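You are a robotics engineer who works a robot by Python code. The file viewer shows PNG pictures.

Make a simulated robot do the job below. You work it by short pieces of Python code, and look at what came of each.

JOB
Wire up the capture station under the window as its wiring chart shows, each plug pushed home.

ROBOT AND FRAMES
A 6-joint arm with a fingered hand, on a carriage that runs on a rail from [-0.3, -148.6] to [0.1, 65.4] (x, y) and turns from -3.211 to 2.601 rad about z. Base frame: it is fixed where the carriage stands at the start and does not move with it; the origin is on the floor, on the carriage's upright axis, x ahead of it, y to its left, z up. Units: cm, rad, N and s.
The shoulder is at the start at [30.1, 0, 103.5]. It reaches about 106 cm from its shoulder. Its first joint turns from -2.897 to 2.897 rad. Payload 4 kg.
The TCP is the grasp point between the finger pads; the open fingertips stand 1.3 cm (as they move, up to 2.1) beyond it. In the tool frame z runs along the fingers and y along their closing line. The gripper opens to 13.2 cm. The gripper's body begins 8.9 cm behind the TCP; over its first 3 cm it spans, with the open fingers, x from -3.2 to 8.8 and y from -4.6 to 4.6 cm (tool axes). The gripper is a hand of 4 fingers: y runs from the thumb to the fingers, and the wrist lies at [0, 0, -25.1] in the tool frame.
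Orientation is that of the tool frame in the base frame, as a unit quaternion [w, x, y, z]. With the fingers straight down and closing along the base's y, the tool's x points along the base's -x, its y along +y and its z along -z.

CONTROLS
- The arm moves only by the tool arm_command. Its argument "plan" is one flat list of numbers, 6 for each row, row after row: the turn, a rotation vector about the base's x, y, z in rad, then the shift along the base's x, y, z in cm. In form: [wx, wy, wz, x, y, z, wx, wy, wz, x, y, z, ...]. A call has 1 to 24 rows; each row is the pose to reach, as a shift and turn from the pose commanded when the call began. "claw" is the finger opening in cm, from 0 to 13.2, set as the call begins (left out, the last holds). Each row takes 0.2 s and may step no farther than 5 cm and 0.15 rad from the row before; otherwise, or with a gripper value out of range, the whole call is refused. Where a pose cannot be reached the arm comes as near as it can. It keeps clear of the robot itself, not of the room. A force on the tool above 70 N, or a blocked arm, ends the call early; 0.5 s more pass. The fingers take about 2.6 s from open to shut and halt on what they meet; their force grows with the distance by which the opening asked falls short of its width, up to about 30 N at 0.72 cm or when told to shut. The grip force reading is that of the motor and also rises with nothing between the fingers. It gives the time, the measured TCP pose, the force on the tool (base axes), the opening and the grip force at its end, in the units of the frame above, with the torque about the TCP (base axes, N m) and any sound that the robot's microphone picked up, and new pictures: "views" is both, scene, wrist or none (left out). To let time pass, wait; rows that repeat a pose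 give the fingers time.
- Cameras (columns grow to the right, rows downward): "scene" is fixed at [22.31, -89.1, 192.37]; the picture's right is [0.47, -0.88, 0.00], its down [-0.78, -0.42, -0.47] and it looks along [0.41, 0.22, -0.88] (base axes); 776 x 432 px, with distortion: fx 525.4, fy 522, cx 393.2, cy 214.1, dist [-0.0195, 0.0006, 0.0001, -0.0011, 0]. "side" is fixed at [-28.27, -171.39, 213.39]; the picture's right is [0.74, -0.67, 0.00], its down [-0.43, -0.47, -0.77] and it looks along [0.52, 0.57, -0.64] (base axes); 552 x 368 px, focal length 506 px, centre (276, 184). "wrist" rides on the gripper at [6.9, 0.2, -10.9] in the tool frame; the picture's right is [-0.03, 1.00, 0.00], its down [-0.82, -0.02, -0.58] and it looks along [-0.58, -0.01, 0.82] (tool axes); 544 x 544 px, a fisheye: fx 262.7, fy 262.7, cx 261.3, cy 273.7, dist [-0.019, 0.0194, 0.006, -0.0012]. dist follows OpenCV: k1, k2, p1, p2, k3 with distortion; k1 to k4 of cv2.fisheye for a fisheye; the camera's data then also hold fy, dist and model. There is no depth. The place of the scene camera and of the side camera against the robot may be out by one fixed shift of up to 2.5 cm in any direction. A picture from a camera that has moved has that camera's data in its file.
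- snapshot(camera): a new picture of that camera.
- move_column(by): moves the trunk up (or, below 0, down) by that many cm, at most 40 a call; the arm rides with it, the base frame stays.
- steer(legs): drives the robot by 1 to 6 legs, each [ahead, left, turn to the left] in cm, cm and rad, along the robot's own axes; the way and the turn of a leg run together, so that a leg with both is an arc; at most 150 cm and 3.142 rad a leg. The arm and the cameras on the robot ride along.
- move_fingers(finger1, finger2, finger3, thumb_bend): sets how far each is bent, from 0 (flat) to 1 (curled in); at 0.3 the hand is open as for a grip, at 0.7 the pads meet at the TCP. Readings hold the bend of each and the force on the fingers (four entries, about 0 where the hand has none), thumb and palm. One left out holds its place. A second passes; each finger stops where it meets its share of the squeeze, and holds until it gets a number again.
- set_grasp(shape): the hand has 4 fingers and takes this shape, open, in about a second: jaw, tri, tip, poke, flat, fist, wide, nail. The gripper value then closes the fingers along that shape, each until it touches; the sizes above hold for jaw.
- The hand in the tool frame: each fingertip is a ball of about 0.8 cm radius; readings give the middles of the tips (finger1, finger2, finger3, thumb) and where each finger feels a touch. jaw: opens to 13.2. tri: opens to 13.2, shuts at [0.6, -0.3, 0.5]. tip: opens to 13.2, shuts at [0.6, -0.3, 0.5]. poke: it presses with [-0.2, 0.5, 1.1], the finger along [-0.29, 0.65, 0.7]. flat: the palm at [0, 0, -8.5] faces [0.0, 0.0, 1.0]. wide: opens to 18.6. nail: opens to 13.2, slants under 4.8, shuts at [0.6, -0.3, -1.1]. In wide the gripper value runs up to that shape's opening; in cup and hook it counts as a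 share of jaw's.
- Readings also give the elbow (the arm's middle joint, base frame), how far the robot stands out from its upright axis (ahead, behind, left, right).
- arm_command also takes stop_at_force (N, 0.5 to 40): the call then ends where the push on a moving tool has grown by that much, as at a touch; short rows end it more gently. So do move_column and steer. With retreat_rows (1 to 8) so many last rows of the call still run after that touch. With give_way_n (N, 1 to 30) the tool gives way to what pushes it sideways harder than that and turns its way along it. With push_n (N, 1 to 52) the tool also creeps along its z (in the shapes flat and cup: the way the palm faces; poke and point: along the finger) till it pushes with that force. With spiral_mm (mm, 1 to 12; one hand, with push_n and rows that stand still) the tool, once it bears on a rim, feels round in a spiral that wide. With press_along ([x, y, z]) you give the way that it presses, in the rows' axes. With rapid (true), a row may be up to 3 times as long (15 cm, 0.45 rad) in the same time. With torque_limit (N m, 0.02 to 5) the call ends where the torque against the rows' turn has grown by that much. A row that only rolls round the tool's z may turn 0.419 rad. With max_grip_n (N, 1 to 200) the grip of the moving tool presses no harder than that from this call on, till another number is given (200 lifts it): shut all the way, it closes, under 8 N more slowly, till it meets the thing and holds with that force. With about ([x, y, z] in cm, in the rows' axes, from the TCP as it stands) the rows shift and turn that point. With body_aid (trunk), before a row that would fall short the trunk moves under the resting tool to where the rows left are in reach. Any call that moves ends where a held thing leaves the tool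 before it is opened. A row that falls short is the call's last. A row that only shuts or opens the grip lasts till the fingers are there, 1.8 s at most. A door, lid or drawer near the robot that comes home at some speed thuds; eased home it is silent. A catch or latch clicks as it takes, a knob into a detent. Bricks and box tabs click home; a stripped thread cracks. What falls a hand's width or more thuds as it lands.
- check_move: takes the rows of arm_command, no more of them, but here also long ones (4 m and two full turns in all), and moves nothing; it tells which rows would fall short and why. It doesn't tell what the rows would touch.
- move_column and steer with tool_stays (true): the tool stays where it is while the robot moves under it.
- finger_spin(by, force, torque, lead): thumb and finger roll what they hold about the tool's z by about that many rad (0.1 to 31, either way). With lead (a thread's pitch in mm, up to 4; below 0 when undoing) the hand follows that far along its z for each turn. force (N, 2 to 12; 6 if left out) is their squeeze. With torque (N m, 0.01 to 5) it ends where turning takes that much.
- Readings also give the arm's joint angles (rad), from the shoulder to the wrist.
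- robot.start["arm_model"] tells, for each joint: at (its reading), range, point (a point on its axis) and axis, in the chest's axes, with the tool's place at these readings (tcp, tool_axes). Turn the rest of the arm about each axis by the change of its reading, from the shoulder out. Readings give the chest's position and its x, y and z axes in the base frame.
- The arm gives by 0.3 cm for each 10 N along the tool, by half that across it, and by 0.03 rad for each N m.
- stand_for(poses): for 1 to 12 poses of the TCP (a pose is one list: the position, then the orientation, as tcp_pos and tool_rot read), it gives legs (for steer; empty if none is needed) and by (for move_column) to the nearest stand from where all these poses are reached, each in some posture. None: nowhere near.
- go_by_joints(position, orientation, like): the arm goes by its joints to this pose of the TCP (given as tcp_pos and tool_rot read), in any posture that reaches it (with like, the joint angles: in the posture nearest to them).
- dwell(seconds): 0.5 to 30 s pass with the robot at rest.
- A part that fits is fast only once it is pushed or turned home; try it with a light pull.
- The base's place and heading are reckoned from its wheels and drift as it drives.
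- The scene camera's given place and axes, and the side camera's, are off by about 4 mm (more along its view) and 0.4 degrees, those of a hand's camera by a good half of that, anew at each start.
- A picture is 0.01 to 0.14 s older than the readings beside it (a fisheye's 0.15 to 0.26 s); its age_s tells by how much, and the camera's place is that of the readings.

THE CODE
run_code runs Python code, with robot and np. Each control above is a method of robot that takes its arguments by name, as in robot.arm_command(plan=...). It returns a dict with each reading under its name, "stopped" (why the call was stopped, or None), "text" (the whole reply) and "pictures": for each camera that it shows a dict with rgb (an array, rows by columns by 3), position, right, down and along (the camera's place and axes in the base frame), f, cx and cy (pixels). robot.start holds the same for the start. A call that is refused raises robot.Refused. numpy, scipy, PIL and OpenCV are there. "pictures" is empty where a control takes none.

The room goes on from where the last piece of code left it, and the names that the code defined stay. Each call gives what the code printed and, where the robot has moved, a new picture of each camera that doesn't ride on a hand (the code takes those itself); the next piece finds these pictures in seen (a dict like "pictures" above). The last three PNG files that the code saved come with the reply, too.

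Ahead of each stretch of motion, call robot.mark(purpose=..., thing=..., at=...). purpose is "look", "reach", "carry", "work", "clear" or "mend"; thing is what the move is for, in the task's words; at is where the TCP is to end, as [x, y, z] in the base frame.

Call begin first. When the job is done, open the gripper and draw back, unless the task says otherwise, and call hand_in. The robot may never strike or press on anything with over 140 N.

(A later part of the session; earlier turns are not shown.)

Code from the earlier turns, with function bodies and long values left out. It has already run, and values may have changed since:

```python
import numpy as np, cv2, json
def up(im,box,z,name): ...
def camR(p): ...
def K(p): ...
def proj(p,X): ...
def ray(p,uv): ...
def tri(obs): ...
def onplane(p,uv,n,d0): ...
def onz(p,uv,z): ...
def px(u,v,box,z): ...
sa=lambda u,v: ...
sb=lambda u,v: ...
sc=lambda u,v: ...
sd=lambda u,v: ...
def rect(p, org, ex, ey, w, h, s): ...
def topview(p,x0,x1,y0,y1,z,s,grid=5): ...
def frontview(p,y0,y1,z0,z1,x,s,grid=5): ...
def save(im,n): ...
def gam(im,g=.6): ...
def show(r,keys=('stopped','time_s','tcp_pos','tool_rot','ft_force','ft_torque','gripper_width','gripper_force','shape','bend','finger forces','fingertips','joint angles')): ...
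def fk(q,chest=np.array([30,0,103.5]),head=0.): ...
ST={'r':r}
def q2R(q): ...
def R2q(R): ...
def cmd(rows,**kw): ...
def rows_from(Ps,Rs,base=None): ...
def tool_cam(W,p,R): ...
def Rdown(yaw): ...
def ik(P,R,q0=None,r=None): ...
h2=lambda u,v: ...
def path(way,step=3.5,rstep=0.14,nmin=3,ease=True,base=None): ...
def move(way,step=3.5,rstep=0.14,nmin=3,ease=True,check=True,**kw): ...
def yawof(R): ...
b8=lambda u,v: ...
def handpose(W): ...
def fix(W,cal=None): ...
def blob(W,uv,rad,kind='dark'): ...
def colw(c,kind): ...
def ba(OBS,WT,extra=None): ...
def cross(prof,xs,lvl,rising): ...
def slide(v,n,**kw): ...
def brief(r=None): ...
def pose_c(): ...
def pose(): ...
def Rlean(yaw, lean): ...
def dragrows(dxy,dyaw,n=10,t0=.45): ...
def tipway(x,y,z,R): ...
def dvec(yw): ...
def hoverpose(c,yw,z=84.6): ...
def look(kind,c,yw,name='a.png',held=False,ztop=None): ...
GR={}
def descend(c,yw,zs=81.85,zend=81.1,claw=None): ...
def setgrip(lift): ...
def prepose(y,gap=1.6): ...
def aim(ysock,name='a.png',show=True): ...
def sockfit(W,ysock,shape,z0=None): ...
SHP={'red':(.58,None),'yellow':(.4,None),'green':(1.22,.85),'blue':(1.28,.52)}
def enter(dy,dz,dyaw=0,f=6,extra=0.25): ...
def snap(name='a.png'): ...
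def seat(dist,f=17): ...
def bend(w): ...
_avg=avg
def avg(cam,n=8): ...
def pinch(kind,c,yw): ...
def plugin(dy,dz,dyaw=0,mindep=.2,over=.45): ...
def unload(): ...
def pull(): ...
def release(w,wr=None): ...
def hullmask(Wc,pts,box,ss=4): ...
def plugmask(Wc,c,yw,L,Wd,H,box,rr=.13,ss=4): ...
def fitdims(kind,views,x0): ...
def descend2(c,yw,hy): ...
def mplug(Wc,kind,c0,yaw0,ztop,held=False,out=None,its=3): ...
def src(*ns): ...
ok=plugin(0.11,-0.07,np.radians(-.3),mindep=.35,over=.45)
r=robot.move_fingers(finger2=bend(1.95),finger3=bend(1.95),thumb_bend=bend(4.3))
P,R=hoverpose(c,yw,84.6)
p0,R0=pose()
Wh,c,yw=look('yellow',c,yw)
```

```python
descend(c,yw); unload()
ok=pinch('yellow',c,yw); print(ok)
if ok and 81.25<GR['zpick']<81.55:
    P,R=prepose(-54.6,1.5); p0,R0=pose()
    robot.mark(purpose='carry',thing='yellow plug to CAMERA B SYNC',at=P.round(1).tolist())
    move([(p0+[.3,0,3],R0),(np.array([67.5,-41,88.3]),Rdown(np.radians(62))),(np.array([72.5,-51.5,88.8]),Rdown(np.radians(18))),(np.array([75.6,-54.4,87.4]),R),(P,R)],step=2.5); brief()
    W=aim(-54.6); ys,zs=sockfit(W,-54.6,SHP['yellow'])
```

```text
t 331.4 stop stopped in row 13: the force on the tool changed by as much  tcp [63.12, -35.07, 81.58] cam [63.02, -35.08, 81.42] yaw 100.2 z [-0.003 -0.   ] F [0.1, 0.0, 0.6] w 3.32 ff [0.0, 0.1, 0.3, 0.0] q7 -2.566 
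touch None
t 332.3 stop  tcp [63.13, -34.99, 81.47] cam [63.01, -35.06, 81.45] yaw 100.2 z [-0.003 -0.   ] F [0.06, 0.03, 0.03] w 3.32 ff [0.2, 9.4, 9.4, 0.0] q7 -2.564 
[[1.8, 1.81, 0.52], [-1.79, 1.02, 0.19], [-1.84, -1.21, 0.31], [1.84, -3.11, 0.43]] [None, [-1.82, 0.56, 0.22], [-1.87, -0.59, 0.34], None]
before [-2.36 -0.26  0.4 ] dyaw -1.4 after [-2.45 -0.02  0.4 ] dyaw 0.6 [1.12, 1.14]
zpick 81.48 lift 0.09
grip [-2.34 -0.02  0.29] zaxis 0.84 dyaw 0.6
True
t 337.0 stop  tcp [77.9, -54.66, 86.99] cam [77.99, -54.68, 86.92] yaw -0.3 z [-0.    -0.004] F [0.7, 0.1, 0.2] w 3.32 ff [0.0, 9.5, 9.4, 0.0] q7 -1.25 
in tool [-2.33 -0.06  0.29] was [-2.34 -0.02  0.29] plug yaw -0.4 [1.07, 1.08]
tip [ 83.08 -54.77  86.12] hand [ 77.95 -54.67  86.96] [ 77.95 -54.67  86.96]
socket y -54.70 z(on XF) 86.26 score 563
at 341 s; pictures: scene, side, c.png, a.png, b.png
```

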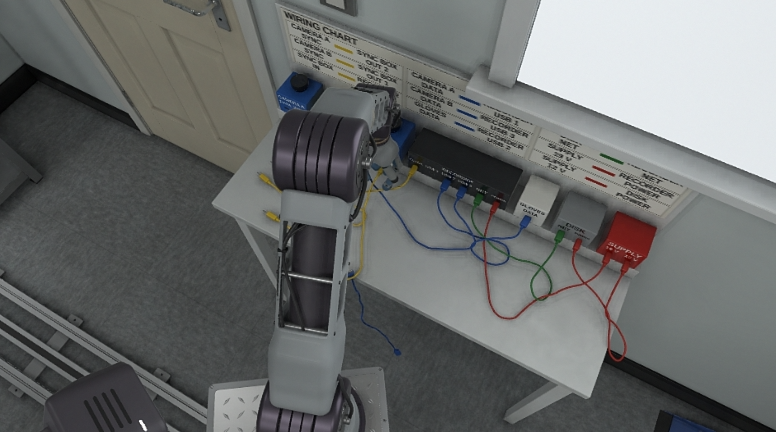

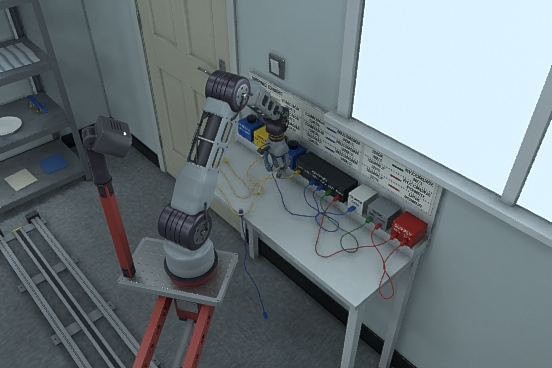

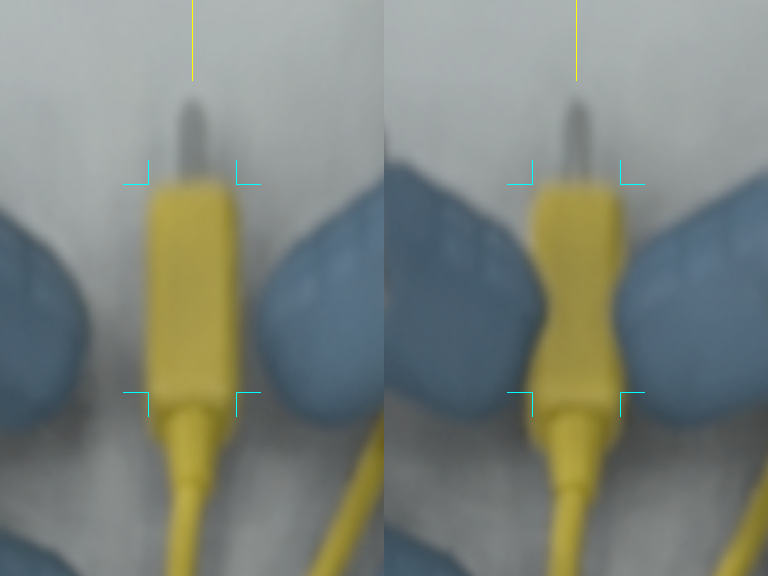

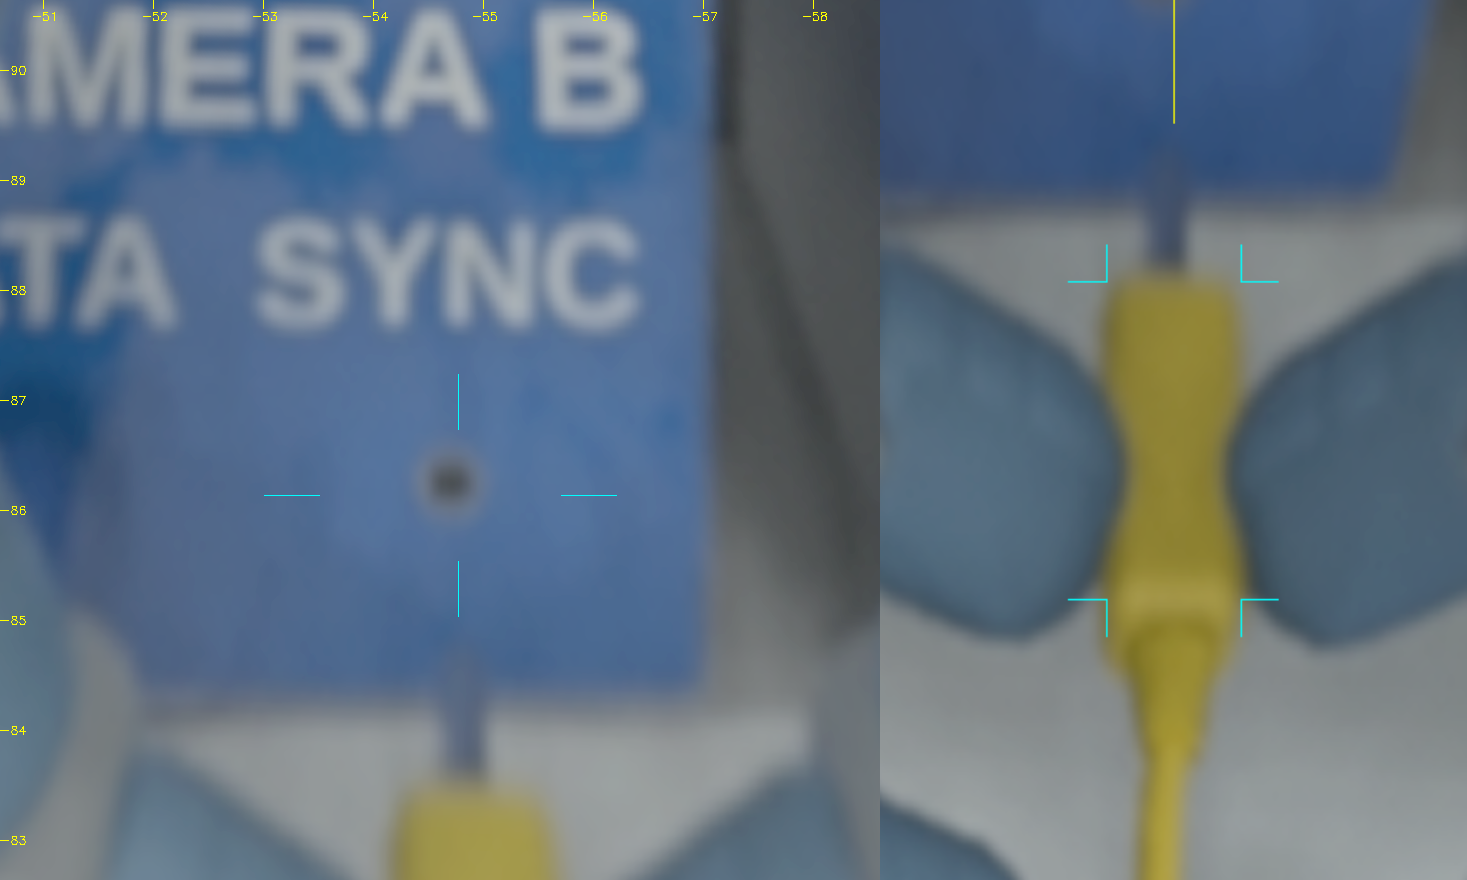

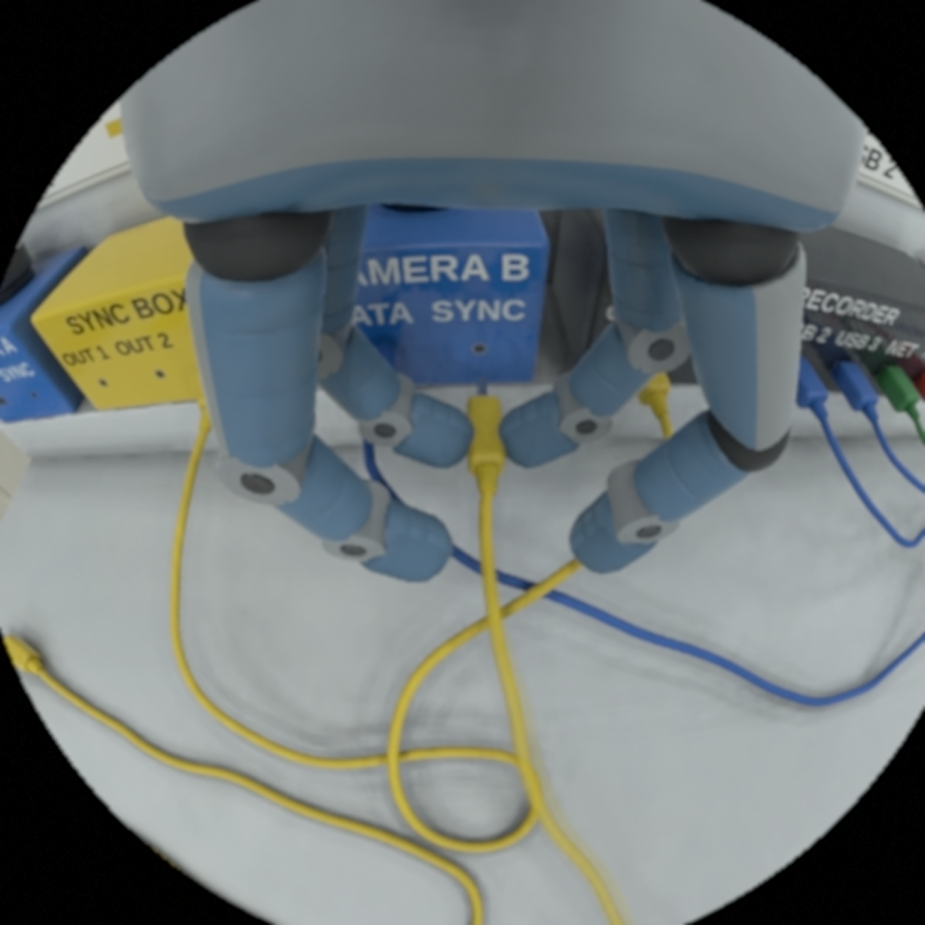

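```python
r1=robot.snapshot(camera='scene'); r2=robot.snapshot(camera='side')
S=r1['pictures']['scene']; Sd=r2['pictures']['side']; print(r1.get('time_s'),r2.get('time_s'))
save(cv2.resize(gam(S['rgb'],.7)[190:390,290:450],None,fx=5,fy=5,interpolation=cv2.INTER_CUBIC),'a.png')
save(cv2.resize(gam(Sd['rgb'],.7)[140:340,190:320],None,fx=5,fy=5,interpolation=cv2.INTER_CUBIC),'b.png')
save(cv2.resize(gam(Sd['rgb'],.7)[175:240,205:275],None,fx=14,fy=14,interpolation=cv2.INTER_CUBIC),'c.png')
```

```text
None None
at 343 s; pictures: a.png, b.png, c.png
```

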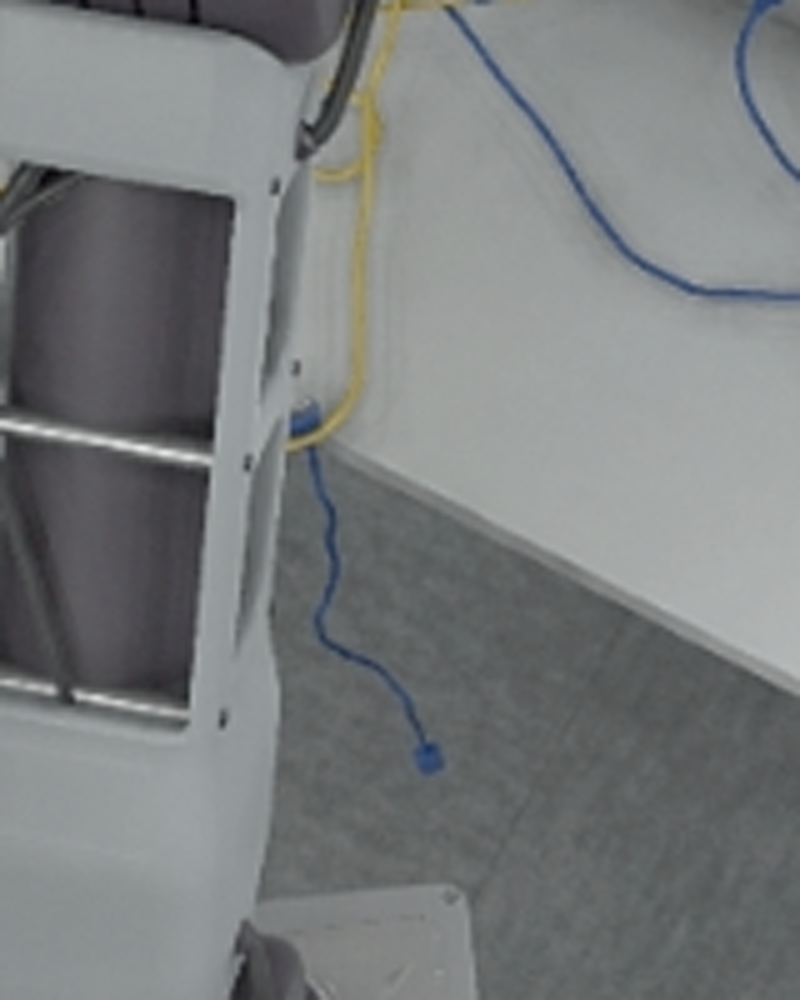

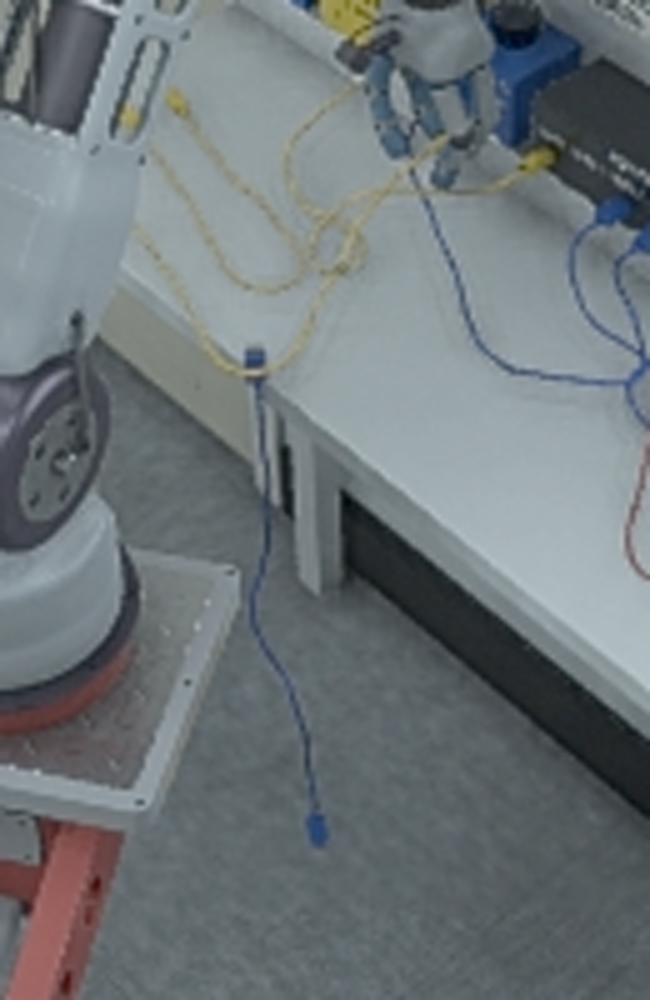

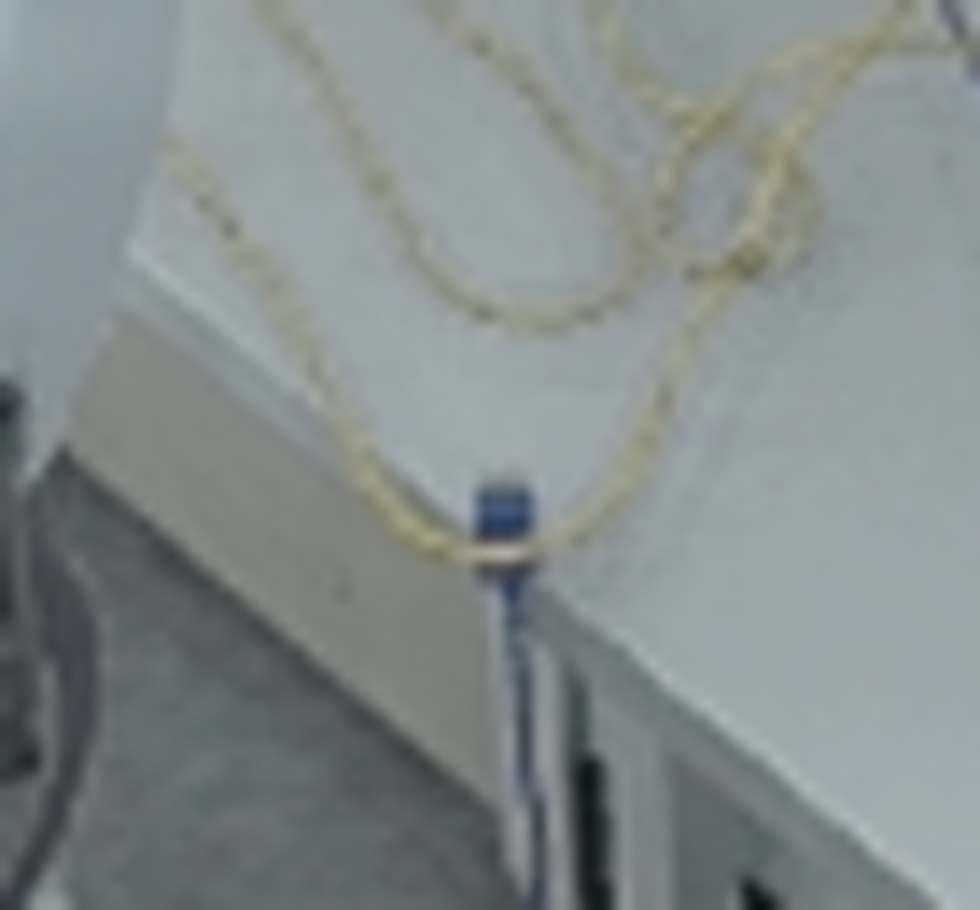

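```python
S0,Sd0=seen['scene'],seen['side']; S1,Sd1=S,Sd
S2=_avg('scene',3); Sd2=_avg('side',3); W2=avg('wrist',2)
Z=lambda p,b,k: cv2.resize(gam(p['rgb'],.7)[b[1]:b[3],b[0]:b[2]],None,fx=k,fy=k,interpolation=cv2.INTER_CUBIC)
save(np.vstack([np.hstack([Z(p,(336,258,372,294),12) for p in (S0,S1,S2)]),np.hstack([Z(p,(223,195,259,231),12) for p in (Sd0,Sd1,Sd2)])]),'a.png')
save(np.hstack([Z(S2,(330,160,420,370),5),Z(Sd2,(205,140,305,350),5)]),'b.png')
save(cv2.resize(gam(W2['rgb'],.75)[::-1,::-1],None,fx=1.7,fy=1.7,interpolation=cv2.INTER_CUBIC),'c.png')
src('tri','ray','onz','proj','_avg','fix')
```

```text
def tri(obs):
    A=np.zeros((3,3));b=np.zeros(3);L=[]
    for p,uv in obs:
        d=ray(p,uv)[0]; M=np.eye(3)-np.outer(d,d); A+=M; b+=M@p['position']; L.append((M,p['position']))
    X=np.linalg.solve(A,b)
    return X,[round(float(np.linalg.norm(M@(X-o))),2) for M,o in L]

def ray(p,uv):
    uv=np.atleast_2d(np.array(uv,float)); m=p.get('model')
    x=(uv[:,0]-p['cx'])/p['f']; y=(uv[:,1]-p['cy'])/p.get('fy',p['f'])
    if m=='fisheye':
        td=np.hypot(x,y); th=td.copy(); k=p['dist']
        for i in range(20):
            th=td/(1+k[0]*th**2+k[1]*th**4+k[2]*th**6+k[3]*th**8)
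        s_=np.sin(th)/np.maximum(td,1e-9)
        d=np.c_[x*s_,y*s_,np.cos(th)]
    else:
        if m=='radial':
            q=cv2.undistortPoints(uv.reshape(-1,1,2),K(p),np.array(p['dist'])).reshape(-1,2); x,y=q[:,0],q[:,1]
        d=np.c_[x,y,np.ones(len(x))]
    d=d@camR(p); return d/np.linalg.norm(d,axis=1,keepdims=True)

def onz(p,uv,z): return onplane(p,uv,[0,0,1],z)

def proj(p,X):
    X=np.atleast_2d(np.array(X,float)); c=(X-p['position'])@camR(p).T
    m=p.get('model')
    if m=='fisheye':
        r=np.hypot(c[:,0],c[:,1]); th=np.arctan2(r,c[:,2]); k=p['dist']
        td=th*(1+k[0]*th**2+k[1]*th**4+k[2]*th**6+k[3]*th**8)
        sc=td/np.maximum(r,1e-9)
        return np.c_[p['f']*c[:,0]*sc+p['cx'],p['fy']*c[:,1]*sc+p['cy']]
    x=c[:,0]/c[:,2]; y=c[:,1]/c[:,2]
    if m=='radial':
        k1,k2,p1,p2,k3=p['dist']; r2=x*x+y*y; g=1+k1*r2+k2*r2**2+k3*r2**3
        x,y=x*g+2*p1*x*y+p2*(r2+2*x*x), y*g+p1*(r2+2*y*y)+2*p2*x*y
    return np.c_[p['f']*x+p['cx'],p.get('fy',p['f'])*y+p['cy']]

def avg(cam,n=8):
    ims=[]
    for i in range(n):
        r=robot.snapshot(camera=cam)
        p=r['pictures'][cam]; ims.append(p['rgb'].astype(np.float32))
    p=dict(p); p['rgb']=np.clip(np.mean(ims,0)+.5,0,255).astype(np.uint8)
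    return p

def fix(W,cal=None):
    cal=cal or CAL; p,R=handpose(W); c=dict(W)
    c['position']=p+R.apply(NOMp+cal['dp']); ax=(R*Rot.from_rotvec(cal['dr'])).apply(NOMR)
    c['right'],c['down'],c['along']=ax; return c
at 346 s; pictures: a.png, b.png, c.png
```

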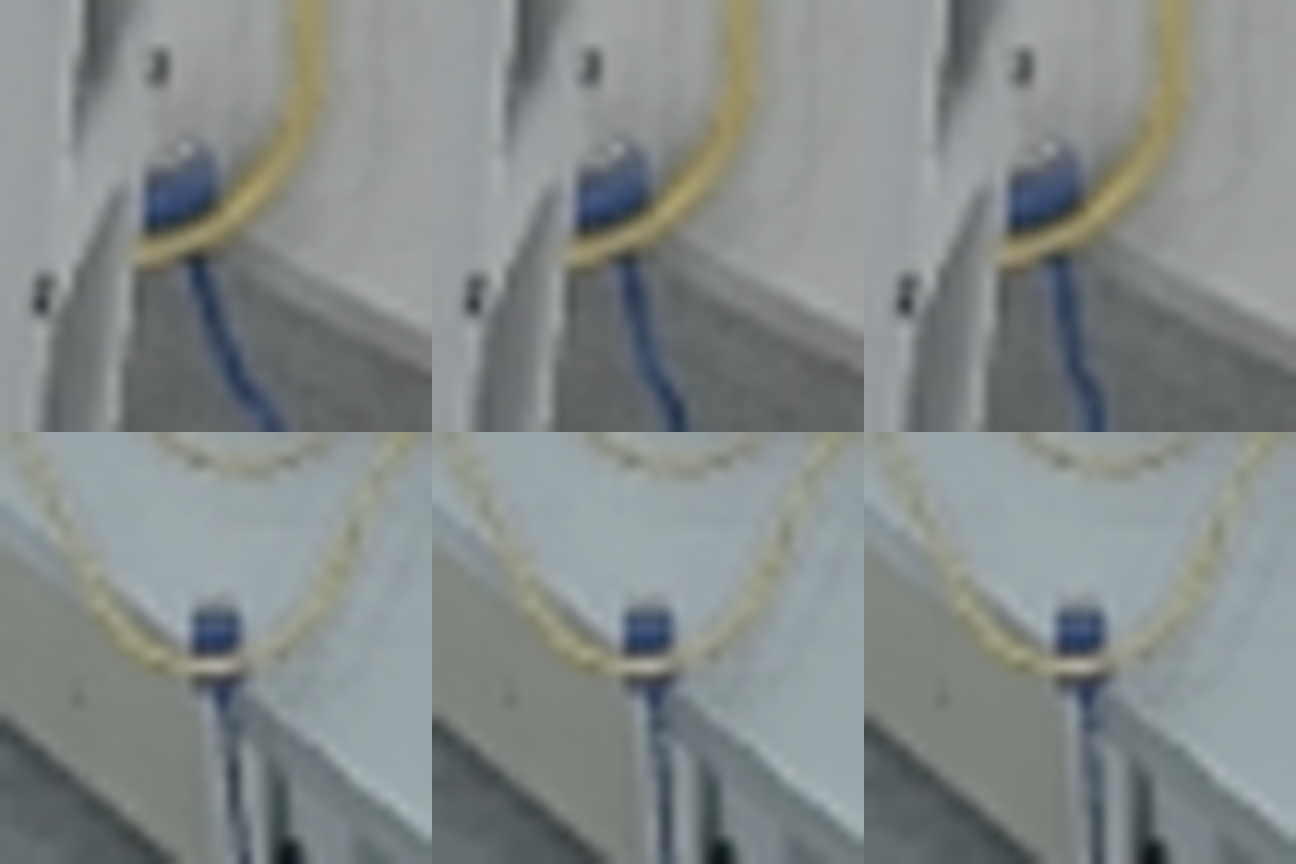

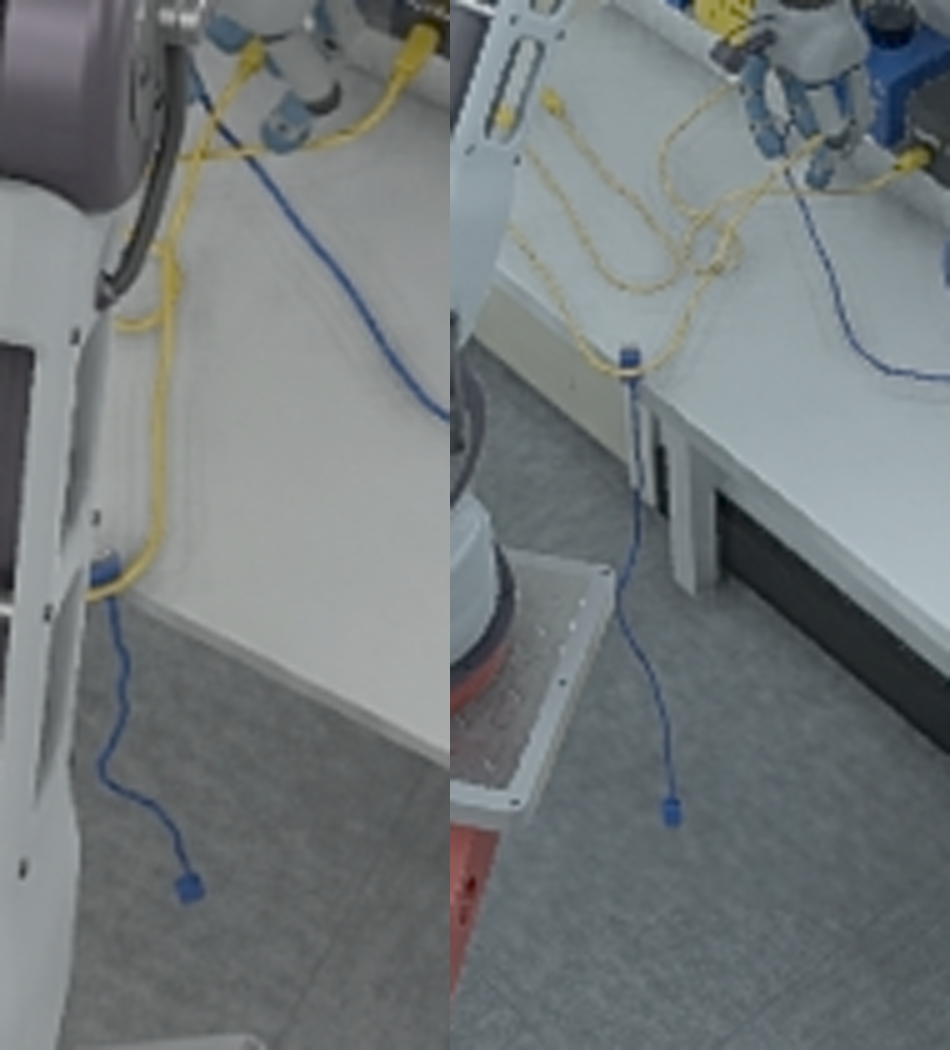

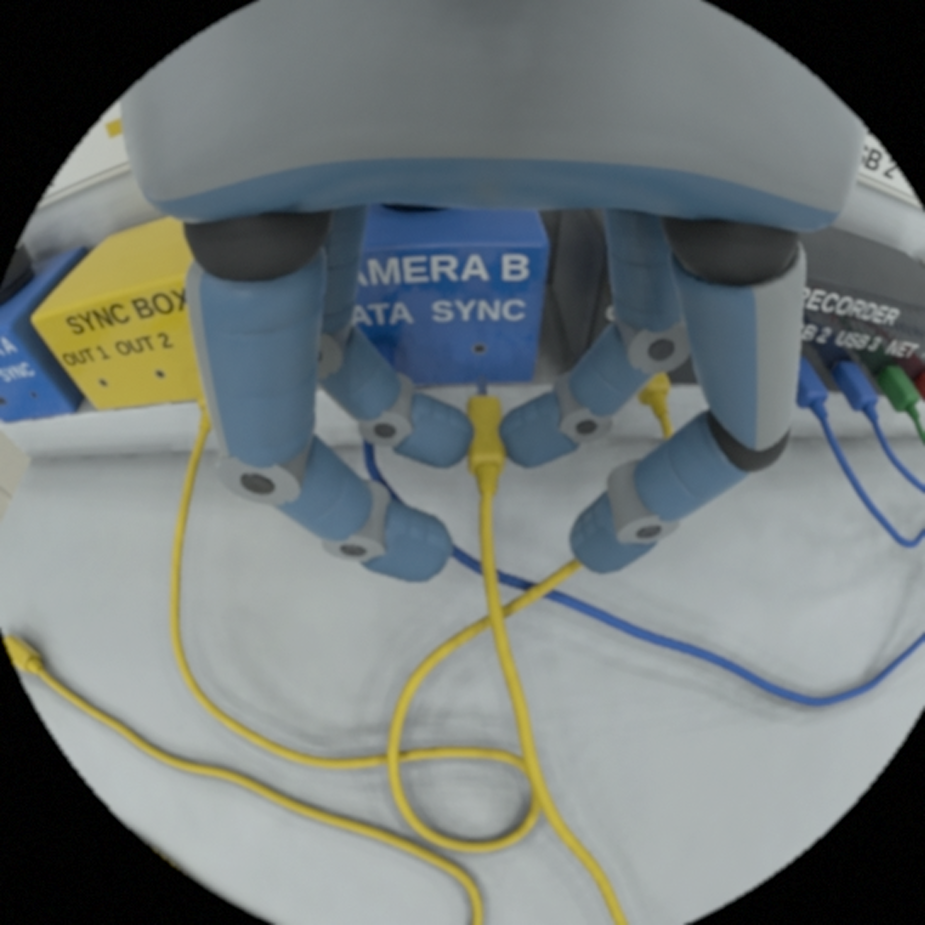

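```python
sc_=lambda u,v:(330+(u+.5)/5-.5,160+(v+.5)/5-.5); sd_=lambda u,v:(205+(u-450+.5)/5-.5,140+(v+.5)/5-.5)
SH=np.array([0,.6,-2.7])
A=[(245,70),(215,125),(185,185),(167,250),(165,330),(160,400),(158,460),(158,520),(145,565),(120,590),(105,594),(92,597)]
B=np.array([sd_(*p) for p in [(825,132),(815,140),(775,178),(735,225),(715,265),(697,285),(688,320),(672,358),(650,371),(628,373),(600,365),(575,330)]])
Bd=np.vstack([np.linspace(B[i],B[i+1],12) for i in range(len(B)-1)])
for a in A:
    res=[tri([(S2,sc_(*a)),(Sd2,b)]) for b in Bd]
    res=[(e[0],X) for X,e in res if 80<X[2]<92]; res.sort(key=lambda t:t[0]); print(a,[(e,(X+SH).round(1).tolist()) for e,X in res[:1]], 'on z81',(onz(S2,sc_(*a),83.7)+SH).round(1))
sa_=lambda u,v:(336+(u-864+.5)/12-.5,258+(v+.5)/12-.5); sb_=lambda u,v:(223+(u-864+.5)/12-.5,195+(v-432+.5)/12-.5)
for nm,a,b in [('pin',(1040,155),(1079,600)),('front',(1045,178),(1079,615)),('cord low',(1092,420),(1095,830))]:
    X,e=tri([(S2,sa_(*a)),(Sd2,sb_(*b))]); print(nm,(X+SH).round(1),e)
X,e=tri([(S2,sc_(190,888)),(Sd2,sd_(672,812))]); print('low plug',(X+SH).round(1),e)
save(gam(topview(S2,48,70,-75,-50,83.3,40,1),.7),'a.png'); save(gam(topview(Sd2,48,70,-75,-30,83.3,28,1),.7),'b.png')
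```

```text
(245, 70) [(0.04, [77.7, -54.9, 87.1])] on z81 [[ 81.  -52.9  81. ]]
(215, 125) [(0.01, [75.0, -54.7, 86.0])] on z81 [[ 77.6 -53.1  81. ]]
(185, 185) [(0.04, [72.3, -54.7, 84.5])] on z81 [[ 74.  -53.5  81. ]]
(167, 250) [(0.0, [69.3, -55.4, 83.7])] on z81 [[ 70.5 -54.5  81. ]]
(165, 330) [(0.03, [65.9, -57.1, 83.0])] on z81 [[ 66.8 -56.5  81. ]]
(160, 400) [(0.0, [62.5, -58.9, 83.9])] on z81 [[ 63.6 -58.1  81. ]]
(158, 460) [(0.04, [60.7, -59.7, 81.5])] on z81 [[ 60.9 -59.5  81. ]]
(158, 520) [(0.01, [58.4, -61.0, 81.0])] on z81 [[ 58.4 -61.   81. ]]
(145, 565) [(0.01, [56.0, -61.7, 81.7])] on z81 [[ 56.2 -61.6  81. ]]
(120, 590) [(0.0, [54.4, -61.5, 82.0])] on z81 [[ 54.7 -61.2  81. ]]
(105, 594) [(0.03, [54.0, -60.9, 81.8])] on z81 [[ 54.2 -60.7  81. ]]
(92, 597) [(0.04, [53.5, -60.6, 82.1])] on z81 [[ 53.8 -60.3  81. ]]
pin [ 54.8 -60.4  83.8] [0.1, 0.1]
front [ 54.6 -60.6  83.5] [0.08, 0.08]
cord low [ 53.3 -62.1  76. ] [0.19, 0.19]
low plug [ 55.3 -61.8  28.8] [0.05, 0.05]
at 346 s; pictures: a.png, b.png
```

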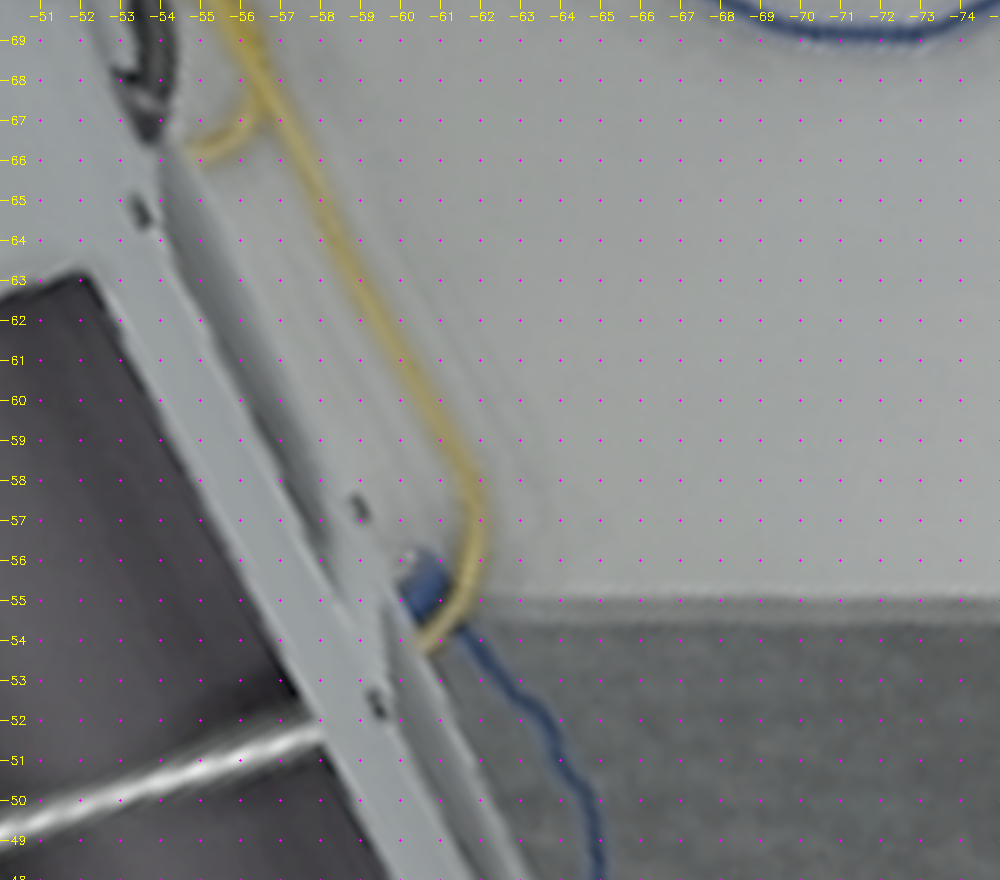

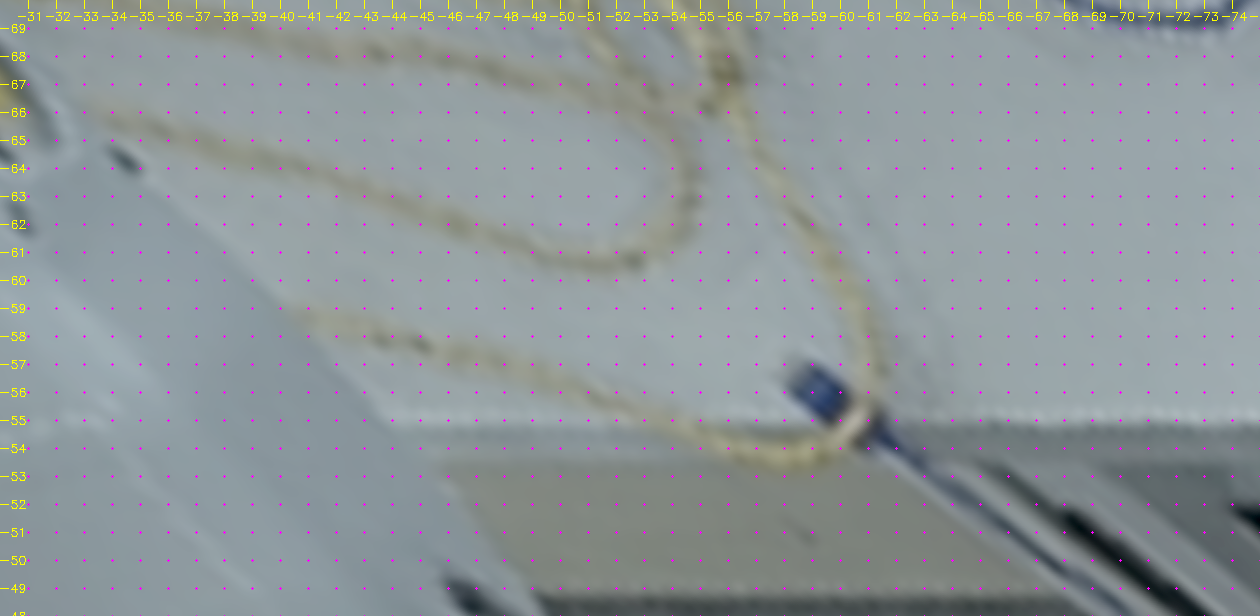

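```python
MON=[]
def mon(n=16):
    a=_avg('scene',n); b=_avg('side',n); MON.append((a,b)); 
    sel=MON[-4:] if len(MON)<=4 else [MON[0]]+MON[-3:]
    def Zg(p,bx,k):
        im=Z(p,bx,k).copy()
        for i in range(0,im.shape[0],4*k):
            for j in range(0,im.shape[1],4*k): cv2.circle(im,(j,i),1,(255,0,255),-1)
        return im
    save(np.vstack([np.hstack([Zg(p[0],(339,260,367,288),14) for p in sel]),np.hstack([Zg(p[1],(229,200,253,224),16)[:,:384].copy() if False else cv2.copyMakeBorder(Zg(p[1],(229,200,253,224),16),0,0,0,8,0) for p in sel]),np.hstack([Zg(p[0],(258,205,286,226),14) for p in sel])]),'a.png')
mon()
robot.mark(purpose='work',thing='yellow plug into CAMERA B SYNC, slowly, as its cord props the blue plug',at=[81.05,-54.7,86.95])
r=slide([.5,.03,0],5); brief()
mon()
```

```text
t 347.3 stop  tcp [78.48, -54.54, 87.04] cam [78.57, -54.51, 86.82] yaw -0.3 z [ 0.002 -0.004] F [-0.3, -0.6, -0.4] w 3.32 ff [0.1, 9.5, 9.4, 0.0] q7 -1.253
at 347 s; pictures: scene, side, a.png
```

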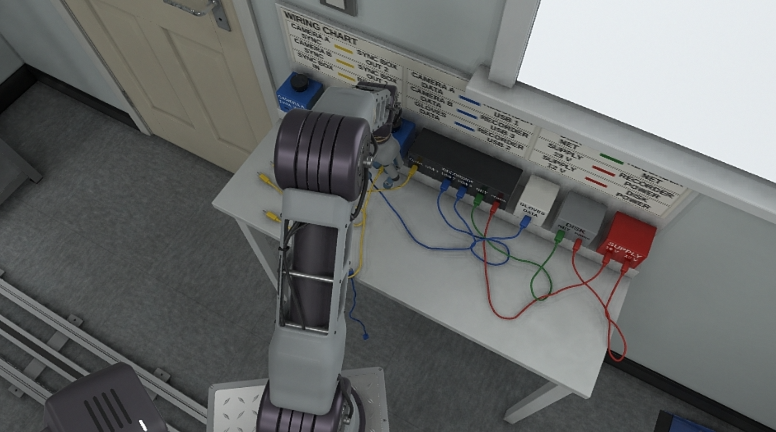

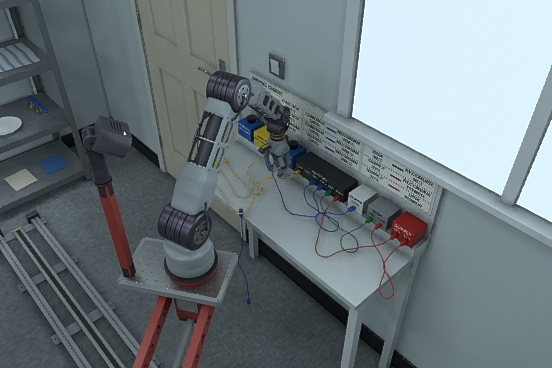

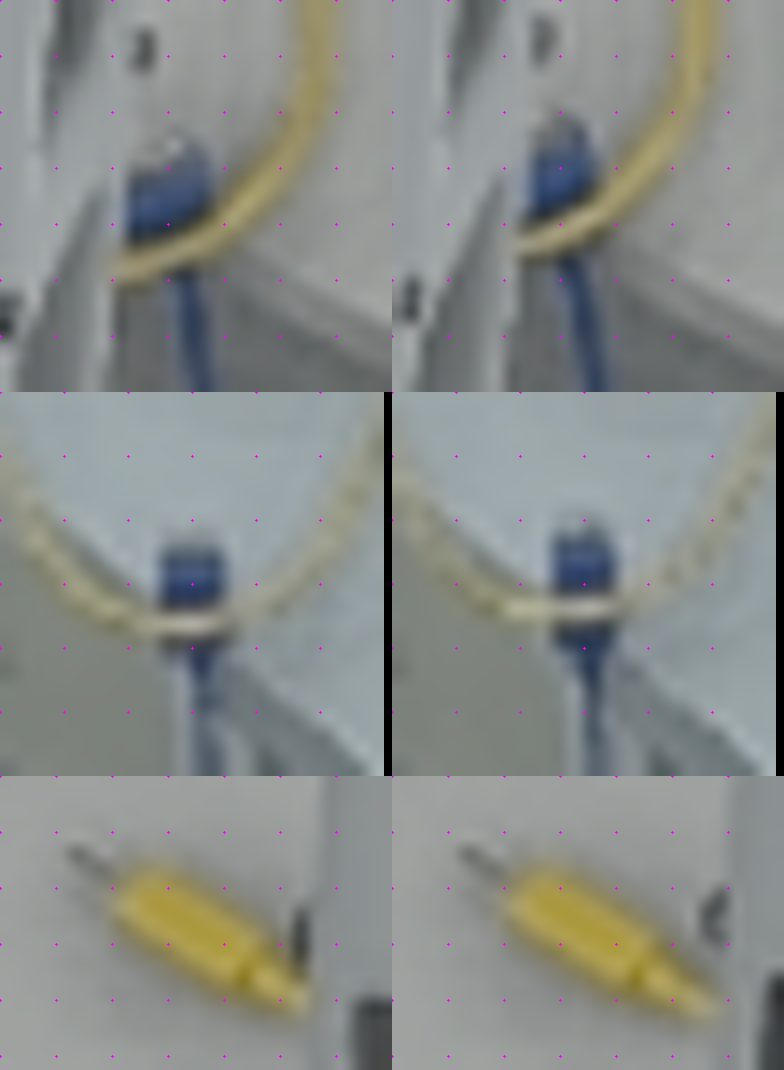

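```python
W3=avg('wrist',12); S3=_avg('scene',30); Sd3=_avg('side',40)
from scipy.ndimage import map_coordinates
yel=lambda p:(p['rgb'].astype(float)@np.array([.5,.5,-1]))/(p['rgb'].astype(float).mean(2)+10)
def samp(p,Y,X):
    uv=proj(p,X); return map_coordinates(Y,[uv[:,1],uv[:,0]],order=3,mode='nearest')
def shifted(p,d):
    q=dict(p); q['position']=np.array(p['position'])+np.array(d); return q
Wc=fix(W3)
ims=[gam(topview(Wc,58,82,-66,-42,80.22,24,1),.7),gam(topview(shifted(S3,SH),58,82,-66,-42,80.22,24,1),.7),gam(topview(shifted(Sd3,SH),58,82,-66,-42,80.22,24,1),.7)]
save(np.hstack(ims),'a.png')
save(np.hstack([gam(topview(fix(W2),58,82,-66,-42,80.22,24,1),.7),gam(topview(shifted(MON[0][0],SH),58,82,-66,-42,80.22,24,1),.7),gam(topview(shifted(MON[0][1],SH),58,82,-66,-42,80.22,24,1),.7)]),'b.png')
save(np.hstack([Z(MON[0][1],(215,155,295,225),10),Z(Sd3,(215,155,295,225),10)]),'c.png')
```

```text
at 347 s; pictures: a.png, b.png, c.png
```

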